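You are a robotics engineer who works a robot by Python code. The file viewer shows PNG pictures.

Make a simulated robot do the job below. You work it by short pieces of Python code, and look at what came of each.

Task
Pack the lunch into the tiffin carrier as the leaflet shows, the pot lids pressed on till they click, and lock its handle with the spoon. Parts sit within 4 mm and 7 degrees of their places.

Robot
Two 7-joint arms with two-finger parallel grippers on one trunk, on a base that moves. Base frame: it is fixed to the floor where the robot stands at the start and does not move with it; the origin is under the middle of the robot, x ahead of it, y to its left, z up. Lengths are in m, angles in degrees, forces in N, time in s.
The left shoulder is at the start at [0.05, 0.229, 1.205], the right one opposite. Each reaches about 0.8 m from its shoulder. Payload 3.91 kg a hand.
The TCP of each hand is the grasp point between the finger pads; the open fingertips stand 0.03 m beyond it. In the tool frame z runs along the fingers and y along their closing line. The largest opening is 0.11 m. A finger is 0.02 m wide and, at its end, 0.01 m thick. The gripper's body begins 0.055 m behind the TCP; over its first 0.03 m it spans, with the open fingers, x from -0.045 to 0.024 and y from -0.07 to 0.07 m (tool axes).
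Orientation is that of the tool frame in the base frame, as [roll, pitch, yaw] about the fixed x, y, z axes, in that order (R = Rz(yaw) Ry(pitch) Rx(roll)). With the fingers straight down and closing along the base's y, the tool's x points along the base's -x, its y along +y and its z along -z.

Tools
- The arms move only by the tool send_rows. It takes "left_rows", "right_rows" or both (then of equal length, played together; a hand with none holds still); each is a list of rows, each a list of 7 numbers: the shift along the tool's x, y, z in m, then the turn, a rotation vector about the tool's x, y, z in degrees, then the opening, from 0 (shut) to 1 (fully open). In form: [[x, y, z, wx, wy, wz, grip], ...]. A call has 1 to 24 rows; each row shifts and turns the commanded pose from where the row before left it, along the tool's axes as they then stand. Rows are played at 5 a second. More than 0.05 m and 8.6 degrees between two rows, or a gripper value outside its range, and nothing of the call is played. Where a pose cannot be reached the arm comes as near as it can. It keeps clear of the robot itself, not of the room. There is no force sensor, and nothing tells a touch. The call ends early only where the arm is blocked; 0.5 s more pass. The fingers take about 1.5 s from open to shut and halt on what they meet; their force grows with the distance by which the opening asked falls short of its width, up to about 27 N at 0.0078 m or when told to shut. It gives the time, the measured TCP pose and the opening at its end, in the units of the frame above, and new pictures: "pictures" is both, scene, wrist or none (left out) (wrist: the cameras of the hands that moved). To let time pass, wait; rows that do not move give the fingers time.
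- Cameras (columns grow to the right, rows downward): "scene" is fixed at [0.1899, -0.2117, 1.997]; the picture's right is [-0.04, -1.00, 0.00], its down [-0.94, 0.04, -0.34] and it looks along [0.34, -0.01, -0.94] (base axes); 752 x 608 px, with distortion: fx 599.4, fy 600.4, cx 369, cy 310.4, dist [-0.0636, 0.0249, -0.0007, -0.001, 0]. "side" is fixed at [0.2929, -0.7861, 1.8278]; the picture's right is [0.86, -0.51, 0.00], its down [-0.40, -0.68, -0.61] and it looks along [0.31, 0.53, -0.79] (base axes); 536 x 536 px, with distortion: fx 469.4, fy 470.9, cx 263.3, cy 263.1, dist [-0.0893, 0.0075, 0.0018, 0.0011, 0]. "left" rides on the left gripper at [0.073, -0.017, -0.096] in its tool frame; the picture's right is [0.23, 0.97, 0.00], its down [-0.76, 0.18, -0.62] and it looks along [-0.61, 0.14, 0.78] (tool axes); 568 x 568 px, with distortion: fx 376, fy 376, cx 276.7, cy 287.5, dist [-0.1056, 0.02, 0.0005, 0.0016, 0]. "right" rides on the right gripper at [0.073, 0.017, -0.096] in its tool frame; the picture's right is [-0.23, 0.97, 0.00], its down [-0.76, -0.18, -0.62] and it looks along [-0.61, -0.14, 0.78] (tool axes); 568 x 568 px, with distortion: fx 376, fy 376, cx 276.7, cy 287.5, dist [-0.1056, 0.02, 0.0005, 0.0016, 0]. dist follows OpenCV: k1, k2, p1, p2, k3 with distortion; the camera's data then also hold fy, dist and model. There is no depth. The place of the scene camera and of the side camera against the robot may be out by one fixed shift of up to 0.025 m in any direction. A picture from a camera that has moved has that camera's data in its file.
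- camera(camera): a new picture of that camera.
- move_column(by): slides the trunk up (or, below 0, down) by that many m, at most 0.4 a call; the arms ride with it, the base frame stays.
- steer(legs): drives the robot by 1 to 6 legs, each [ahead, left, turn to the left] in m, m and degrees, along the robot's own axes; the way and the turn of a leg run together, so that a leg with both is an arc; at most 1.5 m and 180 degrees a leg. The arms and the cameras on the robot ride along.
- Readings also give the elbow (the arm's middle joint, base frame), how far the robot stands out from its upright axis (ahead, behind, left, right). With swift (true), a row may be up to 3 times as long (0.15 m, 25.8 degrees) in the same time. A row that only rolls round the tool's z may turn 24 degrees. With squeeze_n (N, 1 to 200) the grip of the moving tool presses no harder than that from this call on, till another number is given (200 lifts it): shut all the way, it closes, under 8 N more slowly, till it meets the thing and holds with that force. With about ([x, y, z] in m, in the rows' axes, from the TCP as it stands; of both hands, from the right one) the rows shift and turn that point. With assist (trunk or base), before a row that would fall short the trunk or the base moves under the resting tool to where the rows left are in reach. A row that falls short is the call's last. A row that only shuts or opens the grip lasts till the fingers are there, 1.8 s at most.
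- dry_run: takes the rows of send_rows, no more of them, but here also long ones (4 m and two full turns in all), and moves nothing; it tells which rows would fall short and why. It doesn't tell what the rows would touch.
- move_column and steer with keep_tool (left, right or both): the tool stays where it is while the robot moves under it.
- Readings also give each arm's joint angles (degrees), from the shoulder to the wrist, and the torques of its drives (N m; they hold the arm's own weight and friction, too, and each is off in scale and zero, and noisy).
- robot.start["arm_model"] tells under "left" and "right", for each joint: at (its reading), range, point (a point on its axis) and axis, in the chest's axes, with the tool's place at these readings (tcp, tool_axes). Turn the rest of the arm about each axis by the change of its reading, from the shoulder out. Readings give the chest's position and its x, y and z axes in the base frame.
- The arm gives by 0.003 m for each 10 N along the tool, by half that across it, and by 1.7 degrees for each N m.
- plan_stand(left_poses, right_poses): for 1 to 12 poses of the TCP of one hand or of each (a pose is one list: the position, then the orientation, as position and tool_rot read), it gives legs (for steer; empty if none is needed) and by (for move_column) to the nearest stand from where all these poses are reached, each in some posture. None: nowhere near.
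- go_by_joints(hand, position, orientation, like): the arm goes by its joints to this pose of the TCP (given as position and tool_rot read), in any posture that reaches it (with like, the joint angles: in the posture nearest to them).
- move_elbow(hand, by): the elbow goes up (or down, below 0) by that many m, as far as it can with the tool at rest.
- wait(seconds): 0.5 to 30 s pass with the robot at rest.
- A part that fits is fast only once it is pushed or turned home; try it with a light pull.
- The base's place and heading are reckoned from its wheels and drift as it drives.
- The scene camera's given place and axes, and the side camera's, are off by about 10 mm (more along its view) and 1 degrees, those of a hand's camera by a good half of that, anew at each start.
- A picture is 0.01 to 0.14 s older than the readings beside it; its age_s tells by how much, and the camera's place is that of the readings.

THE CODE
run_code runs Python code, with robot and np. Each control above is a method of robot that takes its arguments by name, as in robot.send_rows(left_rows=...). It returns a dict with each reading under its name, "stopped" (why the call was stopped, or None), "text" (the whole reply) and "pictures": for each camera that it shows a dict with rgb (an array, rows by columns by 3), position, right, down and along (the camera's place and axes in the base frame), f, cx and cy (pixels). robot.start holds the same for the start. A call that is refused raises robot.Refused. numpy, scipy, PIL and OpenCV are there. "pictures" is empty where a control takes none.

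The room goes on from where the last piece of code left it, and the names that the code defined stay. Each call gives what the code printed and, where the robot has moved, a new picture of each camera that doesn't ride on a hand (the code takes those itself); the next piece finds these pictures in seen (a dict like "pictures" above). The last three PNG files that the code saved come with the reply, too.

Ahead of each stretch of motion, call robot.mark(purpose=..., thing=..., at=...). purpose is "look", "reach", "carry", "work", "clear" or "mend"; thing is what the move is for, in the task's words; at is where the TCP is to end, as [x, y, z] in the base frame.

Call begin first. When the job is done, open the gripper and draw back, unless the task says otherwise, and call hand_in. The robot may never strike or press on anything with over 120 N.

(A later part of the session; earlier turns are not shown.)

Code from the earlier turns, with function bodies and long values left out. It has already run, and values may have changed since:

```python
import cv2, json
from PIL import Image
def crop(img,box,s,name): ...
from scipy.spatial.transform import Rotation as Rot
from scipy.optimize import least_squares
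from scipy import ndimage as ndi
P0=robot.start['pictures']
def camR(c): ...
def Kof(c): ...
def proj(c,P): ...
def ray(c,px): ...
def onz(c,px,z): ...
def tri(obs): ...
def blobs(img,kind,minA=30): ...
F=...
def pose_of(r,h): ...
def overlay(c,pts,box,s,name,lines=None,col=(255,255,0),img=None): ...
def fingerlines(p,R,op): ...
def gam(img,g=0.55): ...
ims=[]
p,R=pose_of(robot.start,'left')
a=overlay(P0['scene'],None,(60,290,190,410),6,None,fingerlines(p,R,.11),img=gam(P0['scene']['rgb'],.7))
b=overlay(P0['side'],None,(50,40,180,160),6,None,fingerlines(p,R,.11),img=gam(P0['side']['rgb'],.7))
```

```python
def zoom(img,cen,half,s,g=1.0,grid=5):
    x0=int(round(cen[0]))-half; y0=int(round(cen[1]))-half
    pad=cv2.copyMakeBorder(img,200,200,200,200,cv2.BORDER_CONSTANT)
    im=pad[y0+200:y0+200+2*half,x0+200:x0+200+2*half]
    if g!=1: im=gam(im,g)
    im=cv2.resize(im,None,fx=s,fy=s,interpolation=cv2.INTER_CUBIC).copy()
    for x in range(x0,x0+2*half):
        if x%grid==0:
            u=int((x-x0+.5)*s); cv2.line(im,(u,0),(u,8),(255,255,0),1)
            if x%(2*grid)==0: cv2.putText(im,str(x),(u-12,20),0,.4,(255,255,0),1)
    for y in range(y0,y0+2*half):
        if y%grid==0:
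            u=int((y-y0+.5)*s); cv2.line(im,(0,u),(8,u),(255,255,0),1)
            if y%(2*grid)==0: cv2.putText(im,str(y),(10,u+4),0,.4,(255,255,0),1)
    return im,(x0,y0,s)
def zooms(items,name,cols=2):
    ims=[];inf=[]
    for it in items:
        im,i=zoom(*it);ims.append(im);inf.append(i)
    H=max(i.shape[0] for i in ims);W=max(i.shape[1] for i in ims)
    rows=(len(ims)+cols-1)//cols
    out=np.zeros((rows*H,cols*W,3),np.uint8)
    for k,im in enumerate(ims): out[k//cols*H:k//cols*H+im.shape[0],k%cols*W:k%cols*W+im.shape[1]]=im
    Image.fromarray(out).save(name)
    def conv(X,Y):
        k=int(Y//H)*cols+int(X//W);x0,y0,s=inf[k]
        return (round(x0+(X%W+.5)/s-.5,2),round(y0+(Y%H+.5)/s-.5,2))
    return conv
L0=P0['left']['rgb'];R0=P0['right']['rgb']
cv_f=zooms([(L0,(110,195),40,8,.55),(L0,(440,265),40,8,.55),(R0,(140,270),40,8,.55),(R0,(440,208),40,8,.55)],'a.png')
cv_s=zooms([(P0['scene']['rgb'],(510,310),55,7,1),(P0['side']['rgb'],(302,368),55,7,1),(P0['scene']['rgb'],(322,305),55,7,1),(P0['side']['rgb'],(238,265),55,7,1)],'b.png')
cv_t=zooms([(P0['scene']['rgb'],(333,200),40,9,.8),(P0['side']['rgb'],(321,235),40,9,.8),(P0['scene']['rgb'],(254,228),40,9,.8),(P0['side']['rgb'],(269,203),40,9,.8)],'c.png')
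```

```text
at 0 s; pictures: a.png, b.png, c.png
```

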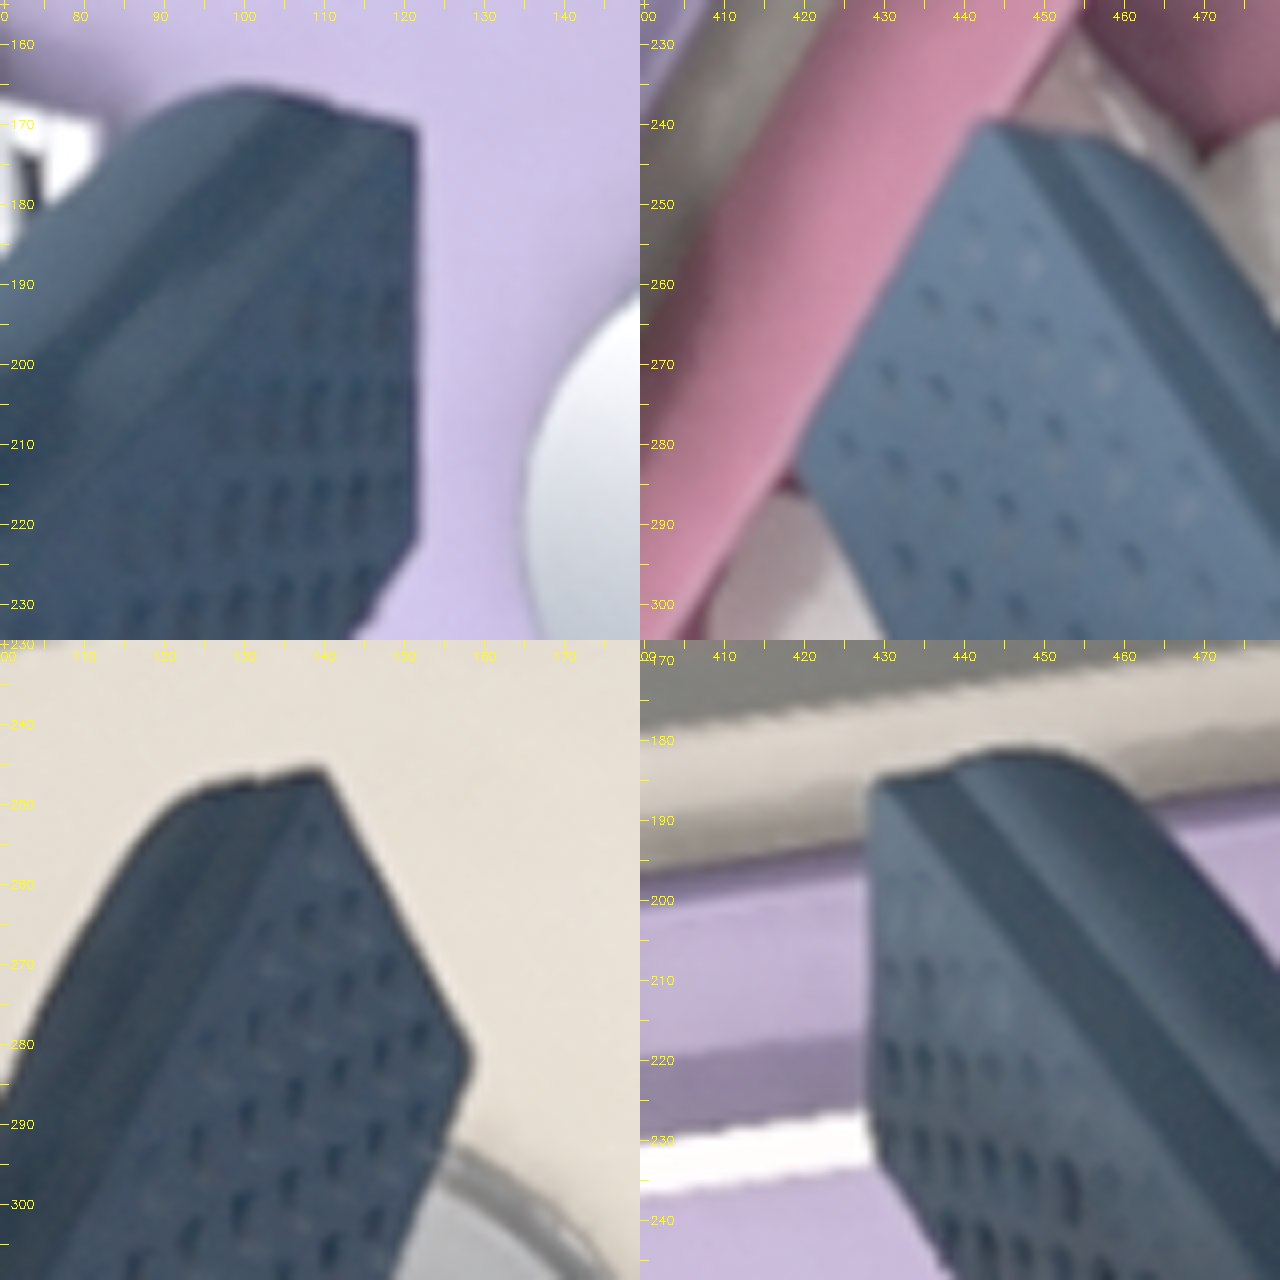

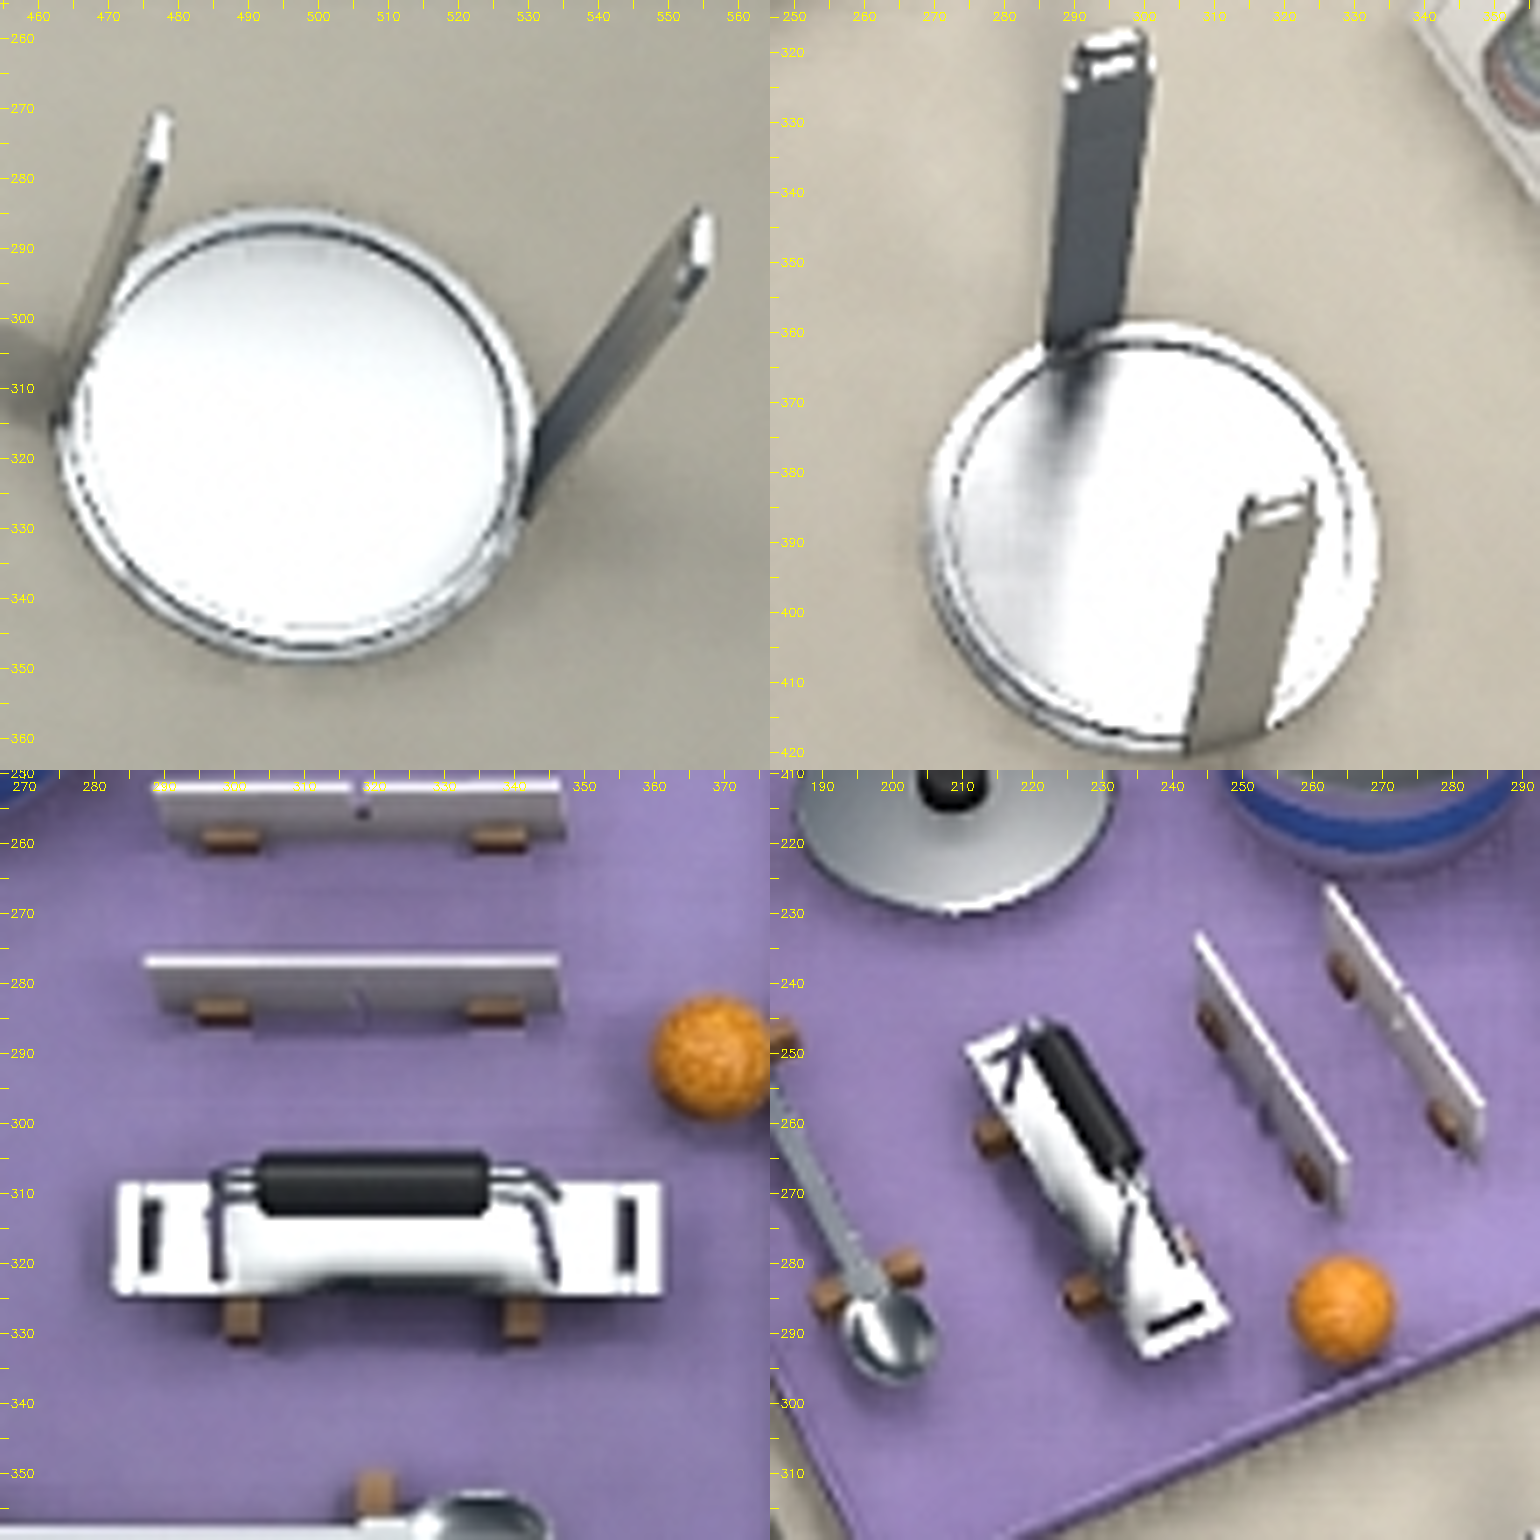

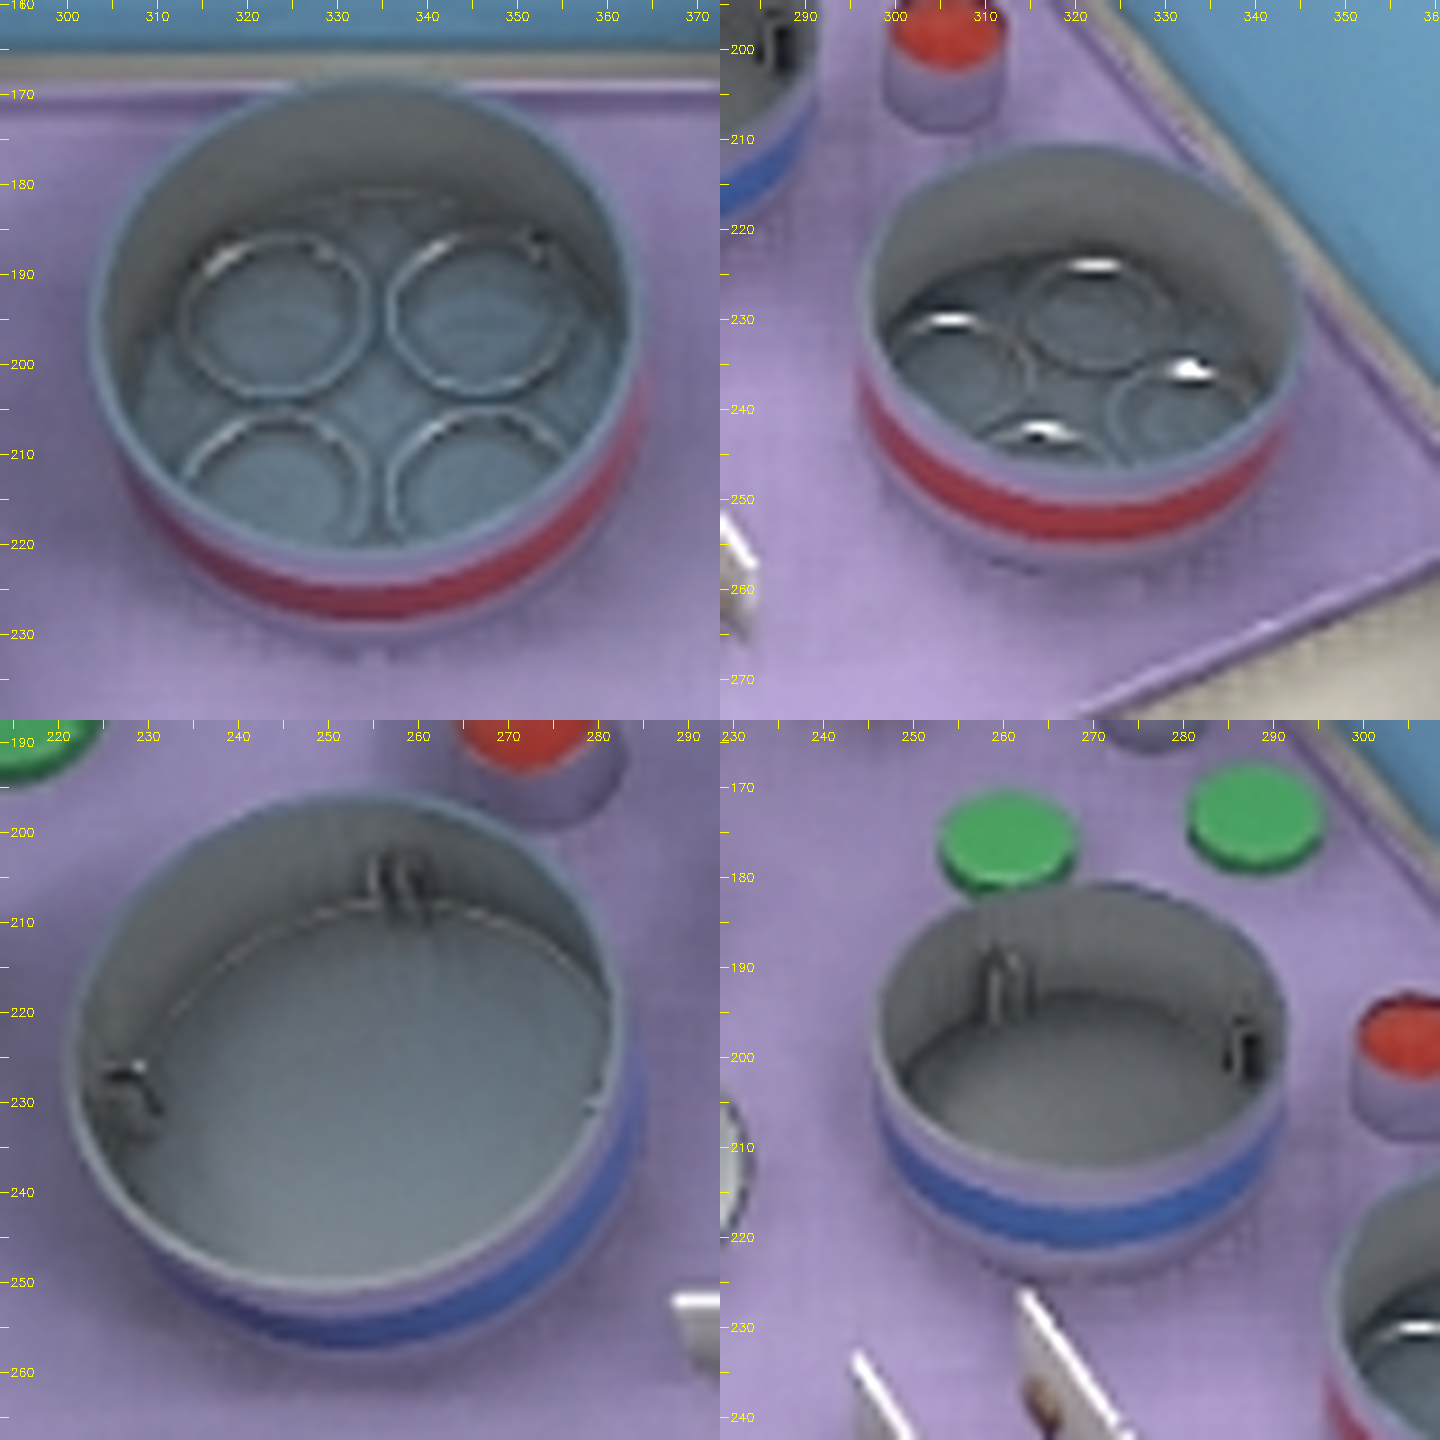

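```python
def rv(v): return Rot.from_rotvec(v).as_matrix()
# nominal hand-eye
def nominal_he(h):
    s=-1 if h=='left' else 1
    t=np.array([0.073,0.017*s,-0.096])
    M=np.array([[-2.274e-01,-7.605e-01,-6.081e-01],[9.738e-01,-1.785e-01,-1.411e-01],[0,-6.243e-01,7.812e-01]])
    if h=='left': M=np.array([[2.274e-01,-7.605e-01,-6.081e-01],[9.738e-01,1.785e-01,1.411e-01],[0,-6.243e-01,7.812e-01]])
    u,_,vt=np.linalg.svd(M); return t,u@vt
HE0={h:nominal_he(h) for h in('left','right')}
FING={'left':[((.01,-.055,.03),(121.7,170.5)),((-.01,-.055,.03),(121.8,222.3)),((.01,.055,.03),(442,239.3)),((-.01,.055,.03),(418.6,282.3))],
      'right':[((.01,-.055,.03),(139.8,245.2)),((-.01,-.055,.03),(159,281.5)),((.01,.055,.03),(428,184.8)),((-.01,.055,.03),(428,230.7))]}
F.update({
'dAl':dict(scene=(288.3,252),side=(262.3,226.3)),'dAr':dict(scene=(346.5,251.8),side=(284.4,258)),
'dBl':dict(scene=(287.2,277),side=(243.7,233.2),right=(419.7,336.2)),'dBr':dict(scene=(346.2,276.8),side=(265,265.7),right=(339.3,346.5)),
'hNL':dict(scene=(283,324.4),side=(210.4,249),right=(425.3,277.2)),'hNR':dict(scene=(361,324.6),side=(237,293.6),right=(311.8,292)),
'hFR':dict(scene=(361,308.6),side=(248.2,288.3),right=(314.8,309.6)),
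'uL':dict(scene=(477.2,274.3),side=(295,317.7)),'uR':dict(scene=(554.8,288.5),side=(319.4,383.3)),
'fr':dict(scene=(497,316.3),side=(301.3,389.3)),
'redtop':dict(scene=(333.4,194.5),side=(320.6,228.8)),
'bluetop':dict(scene=(251.8,223.3),side=(268.4,196.6),left=(125,322)),
'greentop':dict(scene=(117.2,299.5),side=(177.5,162.5),left=(338,272)),
})
F['slotL']=dict(scene=(288.1,316),right=(417.5,287))
F['slotR']=dict(scene=(356.2,316),side=(240.4,287.7),right=(319.5,299.8))
names=list(F)
X0=np.array([tri([(P0[c],np.array(p)) for c,p in F[k].items()])[0] for k in names])
def mkcams(x):
    C={}
    for i,n in enumerate(('scene','side')):
        c=dict(P0[n]); c['R']=camR(P0[n])@rv(x[6*i+3:6*i+6]); c['position']=P0[n]['position']+x[6*i:6*i+3]+x[24:27]; C[n]=c
    for i,n in enumerate(('left','right')):
        d=x[12+6*i:18+6*i]; c=dict(P0[n]); p,R=pose_of(robot.start,n)
        c['R']=camR(P0[n])@rv(d[3:]); c['position']=P0[n]['position']+R@d[:3]; C[n]=c
    return C
def res(x):
    C=mkcams(x);X=x[30:].reshape(-1,3);r=[]
    for k,P in zip(names,X):
        for c,p in F[k].items(): r+=list((proj(C[c],P)[0]-p)/(0.5 if c in('scene','side') else 0.8))
    for i,h in enumerate(('left','right')):
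        d=x[12+6*i:18+6*i];t,M=HE0[h];c=dict(P0[h]);c['R']=M@rv(d[3:]);c['position']=t+d[:3]
        for q,u in FING[h]:
            q=np.array(q);q=q+[np.sign(q[0])*x[27],np.sign(q[1])*x[28],x[29]]
            r+=list((proj(c,q)[0]-u)/0.5)
    p,R=pose_of(robot.start,'left')
    r+=list((proj(C['scene'],p+R@[.009,-.064,.029])[0]-[60+566/6-.4,290+420/6-.4])/1)
    r+=list((proj(C['side'],p+R@[0,-.064,.029])[0]-[50+380/6-.4,40+624/6-.4])/1)
    r+=list(x[0:3]/.008)+list(x[3:6]/.012)+list(x[6:9]/.008)+list(x[9:12]/.012)+list(x[24:27]/.012)
    r+=list(x[12:15]/.005)+list(x[15:18]/.008)+list(x[18:21]/.005)+list(x[21:24]/.008)+list(x[27:30]/[.001,.0003,.001])
    I=lambda k:X[names.index(k)]
    for grp in(['G1','G2','G3','G4'],['O1','O2','O3','O4'],['R1','R2','R3','R4'],['dAl','dAr','dBl','dBr'],['hNL','hNR','hFR','slotL','slotR'],['uL','uR']):
        z=np.array([I(k)[2] for k in grp]);r+=list((z-z.mean())/.0005)
    return np.array(r)
s=least_squares(res,np.r_[np.zeros(30),X0.ravel()],loss='soft_l1',x_scale=0.01)
print(s.cost,len(s.fun));x=s.x;xba=x.copy()
print('scene',x[:3].round(4),np.degrees(x[3:6]).round(2),'side',x[6:9].round(4),np.degrees(x[9:12]).round(2),x[24:27].round(4))
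print('left',x[12:15].round(4),np.degrees(x[15:18]).round(2),'right',x[18:21].round(4),np.degrees(x[21:24]).round(2),x[27:30].round(4))
C0=mkcams(x);W={k:P for k,P in zip(names,x[30:].reshape(-1,3))}
for k in names: print(k,W[k].round(4),{c:tuple(map(float,(proj(C0[c],W[k])[0]-p).round(1))) for c,p in F[k].items()})
```

```text
24.78741301551441 235
scene [-0.0094 -0.0023  0.0057] [-0.05 -0.16  0.74] side [ 0.0038  0.0023 -0.0031] [-0.59  0.04 -0.09] [-0.007  -0.0001  0.0041]
left [-0.0117  0.0005  0.0126] [ 0.63 -0.13 -0.12] right [ 0.0004 -0.0012  0.0023] [-0.35 -0.24 -0.08] [-0.0005  0.0001 -0.0003]
G1 [0.9032 0.2643 0.8695] {'scene': (-0.0, -0.0), 'side': (-0.1, -0.1), 'left': (-0.2, 0.1)}
G2 [0.8951 0.0984 0.8696] {'scene': (0.1, -0.1), 'side': (0.0, -0.0), 'left': (0.2, -0.3)}
G3 [0.8173 0.129  0.8695] {'scene': (0.2, 0.0), 'side': (0.0, -0.2), 'left': (0.3, -0.2)}
G4 [0.7562 0.2663 0.8695] {'scene': (-0.0, 0.1), 'side': (0.1, -0.0), 'left': (-0.0, 0.2)}
O1 [0.8169 0.2222 0.8828] {'scene': (-0.1, 0.0), 'side': (-0.1, -0.1), 'left': (-0.3, 0.0)}
O2 [0.5191 0.0857 0.8828] {'scene': (0.1, -0.0), 'side': (-0.0, -0.3), 'left': (0.4, -0.6), 'right': (-0.2, 0.5)}
O3 [ 0.621  -0.2275  0.8828] {'scene': (0.0, 0.0), 'side': (0.1, -0.0), 'right': (0.1, -0.2)}
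O4 [0.5034 0.3193 0.8828] {'scene': (-0.1, -0.2), 'side': (0.0, 0.0), 'left': (-0.1, -0.4)}
R1 [0.8943 0.1647 0.891 ] {'scene': (-0.0, -0.0), 'side': (0.0, 0.1)}
R2 [ 0.8703 -0.0322  0.891 ] {'scene': (-0.0, -0.0), 'side': (-0.0, 0.0)}
R3 [0.6987 0.1654 0.891 ] {'scene': (-0.0, -0.0), 'side': (-0.0, 0.0), 'left': (-0.1, 0.0)}
R4 [0.4957 0.2114 0.891 ] {'side': (0.0, -0.1), 'left': (-0.0, -0.1)}
knob [0.6168 0.0719 0.8841] {'scene': (-0.2, -0.1), 'side': (-0.0, 0.1), 'left': (-0.1, -0.1)}
spoontip [0.492  0.0338 0.8774] {'scene': (0.4, -0.3), 'side': (-0.1, -0.2), 'left': (0.3, -0.3)}
spoonbowl [ 0.4805 -0.1557  0.8801] {'scene': (0.1, 0.3), 'side': (0.2, 0.0), 'right': (0.3, 0.2)}
slotL [ 0.5767 -0.0642  0.8794] {'scene': (-0.0, 0.1), 'right': (0.0, 0.2)}
slotR [ 0.5695 -0.1997  0.8794] {'scene': (-0.2, 0.2), 'side': (0.1, 0.3), 'right': (0.1, 0.6)}
dAl [ 0.708  -0.0678  0.8993] {'scene': (0.1, 0.0), 'side': (-0.0, -0.2)}
dAr [ 0.7023 -0.1868  0.8993] {'scene': (0.2, -0.0), 'side': (-0.2, -0.3)}
dBl [ 0.6533 -0.0655  0.8994] {'scene': (0.1, -0.2), 'side': (0.0, 0.3), 'right': (0.5, -0.5)}
dBr [ 0.6476 -0.184   0.8994] {'scene': (0.1, -0.3), 'side': (-0.1, 0.0), 'right': (0.2, -0.4)}
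hNL [ 0.5602 -0.0538  0.8795] {'scene': (-0.1, -0.2), 'side': (0.1, 0.3), 'right': (0.0, -0.5)}
hNR [ 0.5523 -0.2085  0.8794] {'scene': (-0.1, -0.4), 'side': (-0.9, 0.1), 'right': (-0.5, 0.2)}
hFR [ 0.5852 -0.2098  0.8794] {'scene': (-0.2, -0.0), 'side': (-0.0, 0.0), 'right': (-0.4, 0.1)}
uL [ 0.5778 -0.4159  1.0454] {'scene': (-0.2, -0.1), 'side': (0.0, 0.3)}
uR [ 0.5439 -0.5489  1.0452] {'scene': (0.3, 0.3), 'side': (0.1, -0.5)}
fr [ 0.5617 -0.4855  0.8593] {'scene': (-0.0, -0.0), 'side': (-0.0, 0.0)}
redtop [ 0.8275 -0.164   0.9151] {'scene': (0.0, 0.1), 'side': (0.1, -0.1)}
bluetop [0.7708 0.0062 0.9116] {'scene': (-0.1, 0.2), 'side': (-0.0, 0.6), 'left': (0.0, 3.2)}
greentop [0.6164 0.2745 0.9043] {'scene': (-0.2, 1.7), 'side': (0.4, 0.1), 'left': (-0.3, 0.7)}
at 0 s; pictures: none, as the robot has not moved
```

```python
def boxlines(p,R,lo,hi):
    L=[]
    for z in(lo[2],hi[2]):
        q=np.array([[lo[0],lo[1],z],[hi[0],lo[1],z],[hi[0],hi[1],z],[lo[0],hi[1],z],[lo[0],lo[1],z]]);L.append(p+q@R.T)
    for x in(lo[0],hi[0]):
        for y in(lo[1],hi[1]): L.append(p+np.array([[x,y,lo[2]],[x,y,hi[2]]])@R.T)
    return L
cv_g=zooms([(P0['scene']['rgb'],(80,335),80,6,.6),(P0['side']['rgb'],(80,85),60,8,.6)],'a.png')
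cv_g2=zooms([(P0['scene']['rgb'],(350,440),80,6,.6),(P0['side']['rgb'],(60,200),60,8,.6)],'c.png')
p,R=pose_of(robot.start,'left')
L=fingerlines(p,R,.11)+boxlines(p,R,(-.045,-.07,-.085),(.024,.07,-.055))
a=overlay(C0['scene'],[C0['left']['position']],(0,255,160,415),6,None,L,img=gam(P0['scene']['rgb'],.6))
b=overlay(C0['side'],[C0['left']['position']],(20,25,140,145),8,None,L,img=gam(P0['side']['rgb'],.6))
Image.fromarray(np.hstack([a,b])).save('b.png')
```

```text
at 0 s; pictures: a.png, c.png, b.png
```

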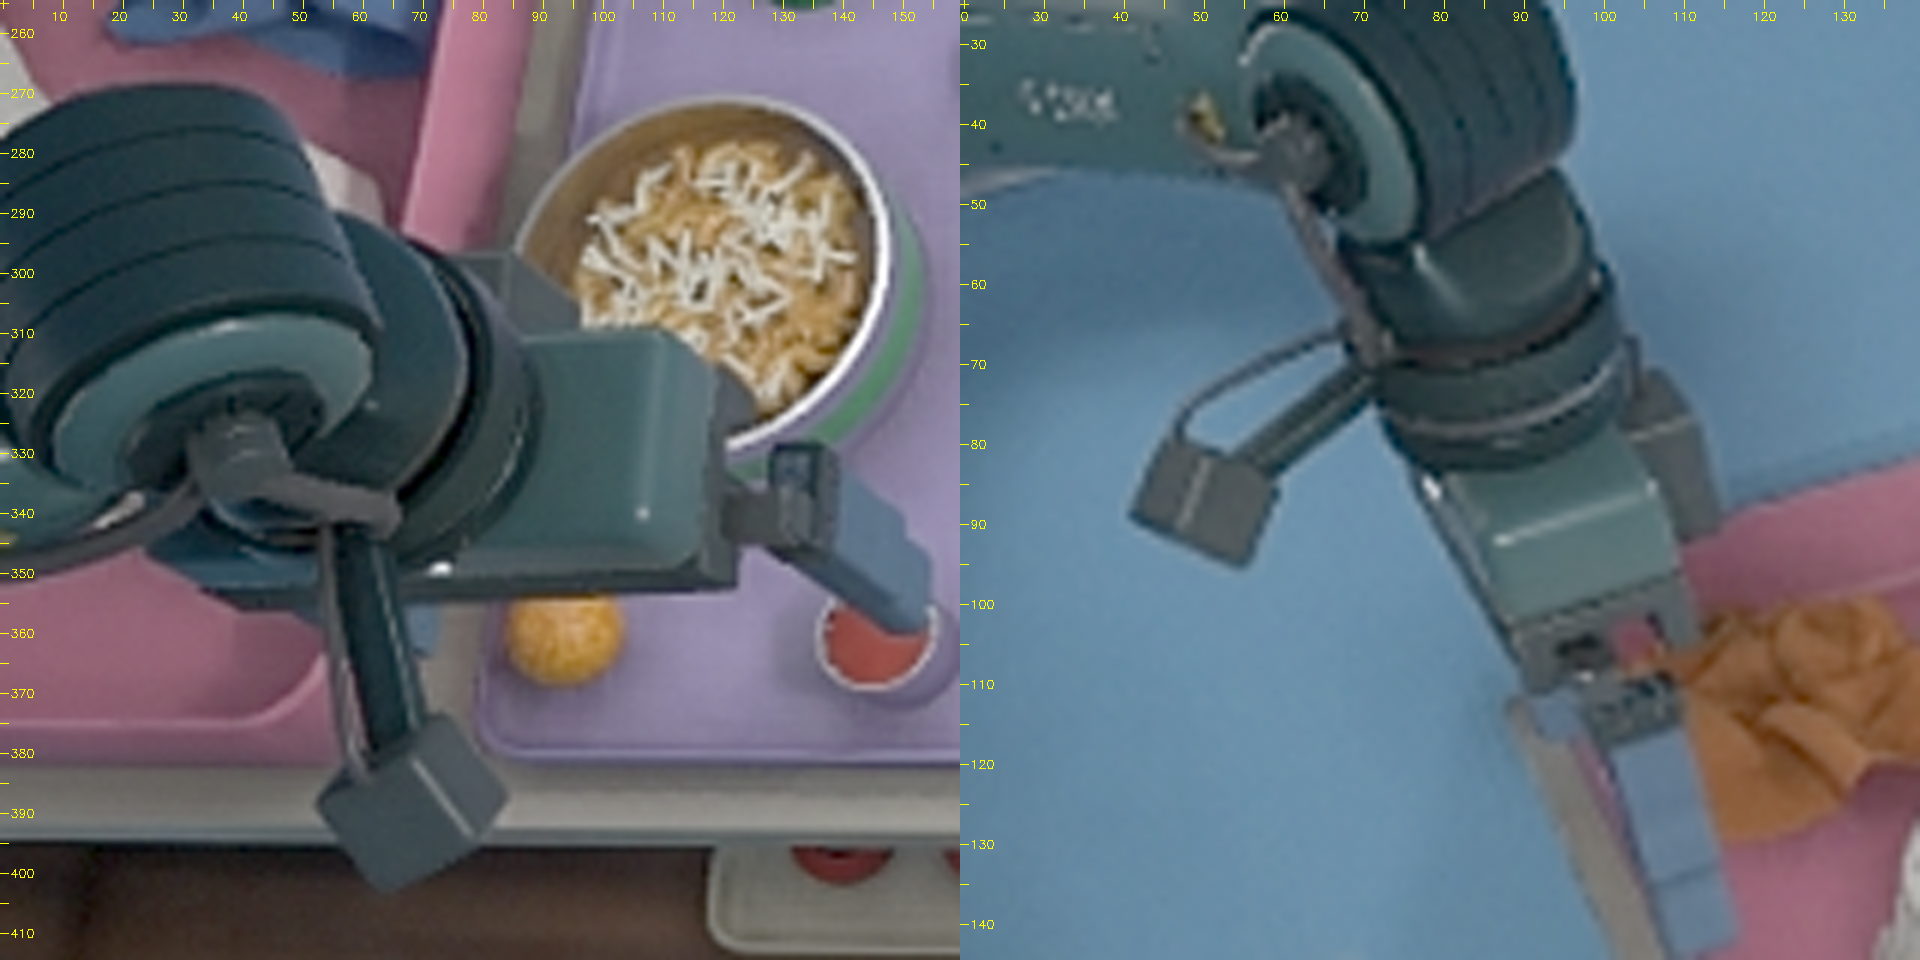

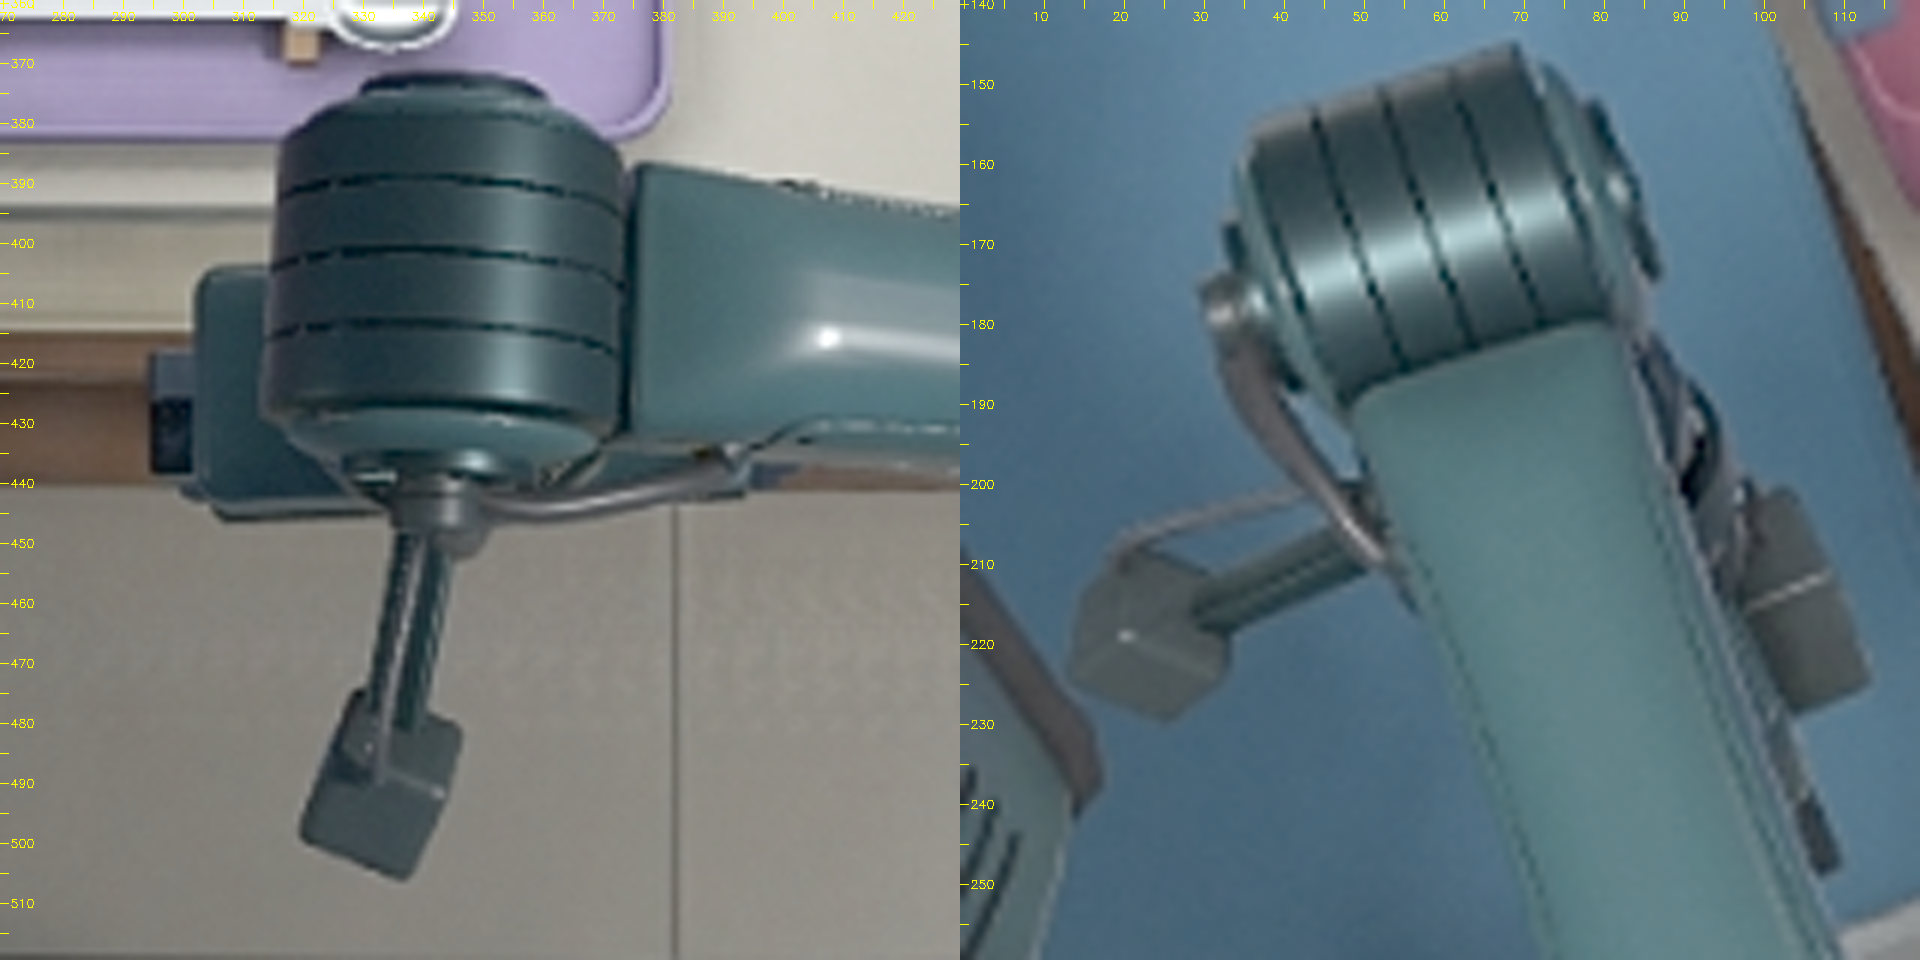

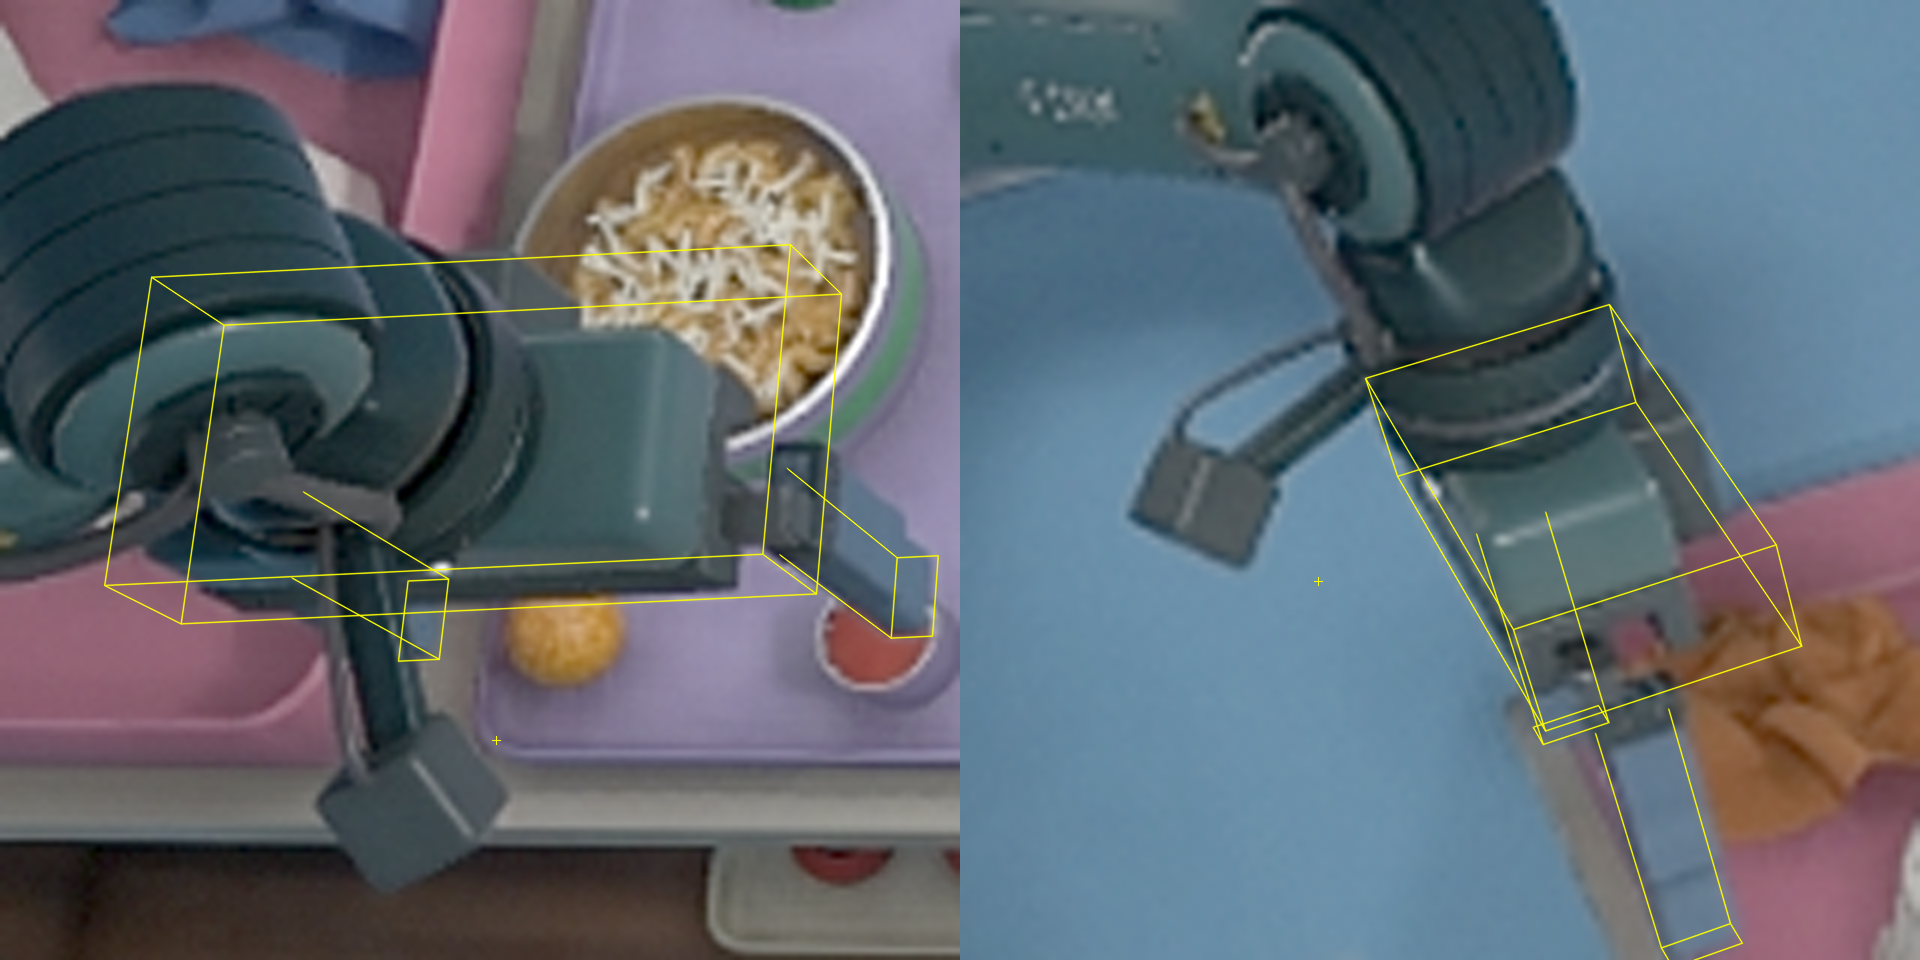

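```python
p,R=pose_of(robot.start,'left')
def tl(a,b):
    P,r=tri([(C0['scene'],np.array(cv_g(*a))),(C0['side'],np.array(cv_g(*b)))]);return ((P-p)@R).round(4),r
for n,a,b in [('plate+x',(738,588),(1530,690)),('plate-x',(755,425),(1700,645)),('topcorner-x',(665,328),(1655,480)),('motortop',(513,253),(1688,415)),('camA',(388,892),(1130,515)),('camB',(508,800),(1243,570)),('camC',(470,838),(1182,538)),('carrier',(835,447),(1675,680)),('carrier2',(835,545),(1610,740)),('step',(905,520),(1715,868)),('tip',(932,630),(1668,955))]:
    print(n,*tl(a,b))
# finger outer profile from the right hand camera (plane x=+0.01)
def hcam(h,d):
    t,M=HE0[h];c=dict(P0[h]);c['R']=M@rv(d[3:]);c['position']=t+d[:3];return c
HEd={'left':xba[12:18].copy(),'right':xba[18:24].copy()}
c=hcam('right',HEd['right'])
for u in [(447,181),(458,185),(485,216),(507,217),(567,278),(118,250),(97,292),(80,299),(25,395)]:
    d=ray(c,u)[0];t=(0.0095-c['position'][0])/d[0];print(u,(c['position']+t*d).round(4))
def circ(cen,r,n=72):
    a=np.linspace(0,2*np.pi,n+1);return np.asarray(cen)+np.c_[r*np.cos(a),r*np.sin(a),0*a]
def rad(c,px,cen): 
    q=onz(c,px,cen[2]);return np.hypot(*(q-cen)[:,:2].T).round(4)
print('red rim',rad(C0['scene'],[(302.5,195),(364,194),(333,168),(333,221.3)],W['redtop']))
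print('frame',rad(C0['scene'],[(463,318),(531,315),(497,284),(500,349)],W['fr']))
print('lid',rad(C0['scene'],[(191,301),(252.5,300),(223,273),(220,331.3)],np.array([.6168,.0719,.868])))
for k,u in dict(wheel=(345,527),foot=(270,556),edge=(500,393),edge2=(100,393),back=(400,165)).items(): print(k,[onz(C0['scene'],u,z)[0].round(3) for z in(.855,.5,.05)])
for a,b in [((445,101),(414,219)),((675,104),(600,360)),((436,241),(339,314)),((634,241),(453,477))]:
    print('leaflet',*tri([(C0['scene'],np.array(a)),(C0['side'],np.array(b))]))
```

```text
plate+x [ 0.0225 -0.0536 -0.0569] [array([-0., -0.]), array([-0.,  0.])]
plate-x [-0.0201 -0.0508 -0.0508] [array([-0.3, -2.5]), array([-1.2,  1. ])]
topcorner-x [-0.0222 -0.0514 -0.1006] [array([-0.1, -0.8]), array([-0.4,  0.3])]
motortop [-0.0424 -0.0141 -0.0941] [array([0., 0.]), array([ 0., -0.])]
camA [ 0.0979 -0.0132 -0.113 ] [array([-0. , -0.1]), array([-0.,  0.])]
camB [ 0.0774 -0.0282 -0.0983] [array([0. , 0.3]), array([ 0.1, -0.1])]
camC [ 0.0882 -0.0277 -0.1112] [array([0.1, 0.5]), array([ 0.3, -0.2])]
carrier [-0.0095 -0.0725 -0.058 ] [array([-0.1, -1.1]), array([-0.5,  0.4])]
carrier2 [ 0.0096 -0.0695 -0.0458] [array([-0.1, -0.5]), array([-0.3,  0.2])]
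step [-0.0093 -0.0669  0.0026] [array([0.1, 0.7]), array([ 0.4, -0.3])]
tip [ 0.0104 -0.067   0.0242] [array([0. , 0.1]), array([ 0., -0.])]
(447, 181) [0.0095 0.0618 0.0299]
(458, 185) [0.0095 0.064  0.0255]
(485, 216) [0.0095 0.0638 0.0035]
(507, 217) [0.0095 0.0692 0.0009]
(567, 278) [ 0.0095  0.0696 -0.0283]
(118, 250) [ 0.0095 -0.0647  0.0294]
(97, 292) [ 0.0095 -0.0629  0.0027]
(80, 299) [ 0.0095 -0.0688  0.0006]
(25, 395) [ 0.0095 -0.0682 -0.0387]
red rim [0.0646 0.0639 0.065  0.0626]
frame [0.0696 0.0699 0.0709 0.069 ]
lid [0.0649 0.062  0.0656 0.0614]
wheel [array([ 0.173, -0.162,  0.855]), array([ 0.173, -0.147,  0.5  ]), array([ 0.173, -0.126,  0.05 ])]
foot [array([ 0.129, -0.026,  0.855]), array([0.116, 0.032, 0.5  ]), array([0.099, 0.106, 0.05 ])]
edge [array([ 0.405, -0.474,  0.855]), array([ 0.477, -0.553,  0.5  ]), array([ 0.567, -0.655,  0.05 ])]
edge2 [array([0.443, 0.313, 0.855]), array([0.526, 0.475, 0.5  ]), array([0.632, 0.681, 0.05 ])]
back [array([ 0.932, -0.313,  0.855]), array([ 1.166, -0.343,  0.5  ]), array([ 1.462, -0.382,  0.05 ])]
leaflet [ 0.88621588 -0.38031332  1.12394119] [array([ 0., -0.]), array([-0.,  0.])]
leaflet [ 0.85823034 -0.78375239  1.17975582] [array([  5.7, -18.7]), array([-19.1,  10.4])]
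leaflet [ 0.73768781 -0.37556355  0.86444655] [array([-0.1, -1.4]), array([-1. ,  0.8])]
leaflet [ 0.71011631 -0.7937033   0.87661092] [array([-0.1, -0.8]), array([-0.7,  0.6])]
at 0 s; pictures: none, as the robot has not moved
```

```python
cv_l=zooms([(P0['scene']['rgb'],(290,530),110,4,.55,10),(P0['side']['rgb'],(95,390),110,4,.55,10)],'a.png')
crop(gam(P0['side']['rgb'],.7),(0,0,536,536),3,'b.png')
crop(gam(P0['scene']['rgb'],.7),(0,0,752,608),2,'c.png')
for a,b in [((297,22),(308,22)),((340,48),(317,62)),((258,48),(290,37)),((283,22),(302,19))]:
    print('shelf',*tri([(C0['scene'],np.array(a)),(C0['side'],np.array(b))]))
print(onz(C0['scene'],[(100,440),(300,440),(500,441)],0.0).round(3), onz(C0['scene'],[(60,520),(85,440)],0.0).round(3))
print(onz(C0['scene'],[(100,167),(250,166),(400,165)],0.857).round(3))
```

```text
shelf [ 0.7424516  -0.15260617  1.46446681] [array([ 0. , -4.3]), array([-2. ,  2.3])]
shelf [ 0.7347965  -0.20126422  1.42159083] [array([ 0. , -0.5]), array([-0.2,  0.3])]
shelf [ 0.74752155 -0.09740195  1.41600047] [array([-0. , -1.1]), array([-0.5,  0.6])]
shelf [ 0.74268071 -0.13577759  1.46368141] [array([-0. , -3.3]), array([-1.4,  1.7])]
[[ 0.483  0.688  0.   ]
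 [ 0.454  0.015  0.   ]
 [ 0.416 -0.647  0.   ]] [[0.23  0.796 0.   ]
 [0.485 0.74  0.   ]]
[[ 0.965  0.368  0.857]
 [ 0.947  0.024  0.857]
 [ 0.931 -0.313  0.857]]
at 0 s; pictures: a.png, b.png, c.png
```

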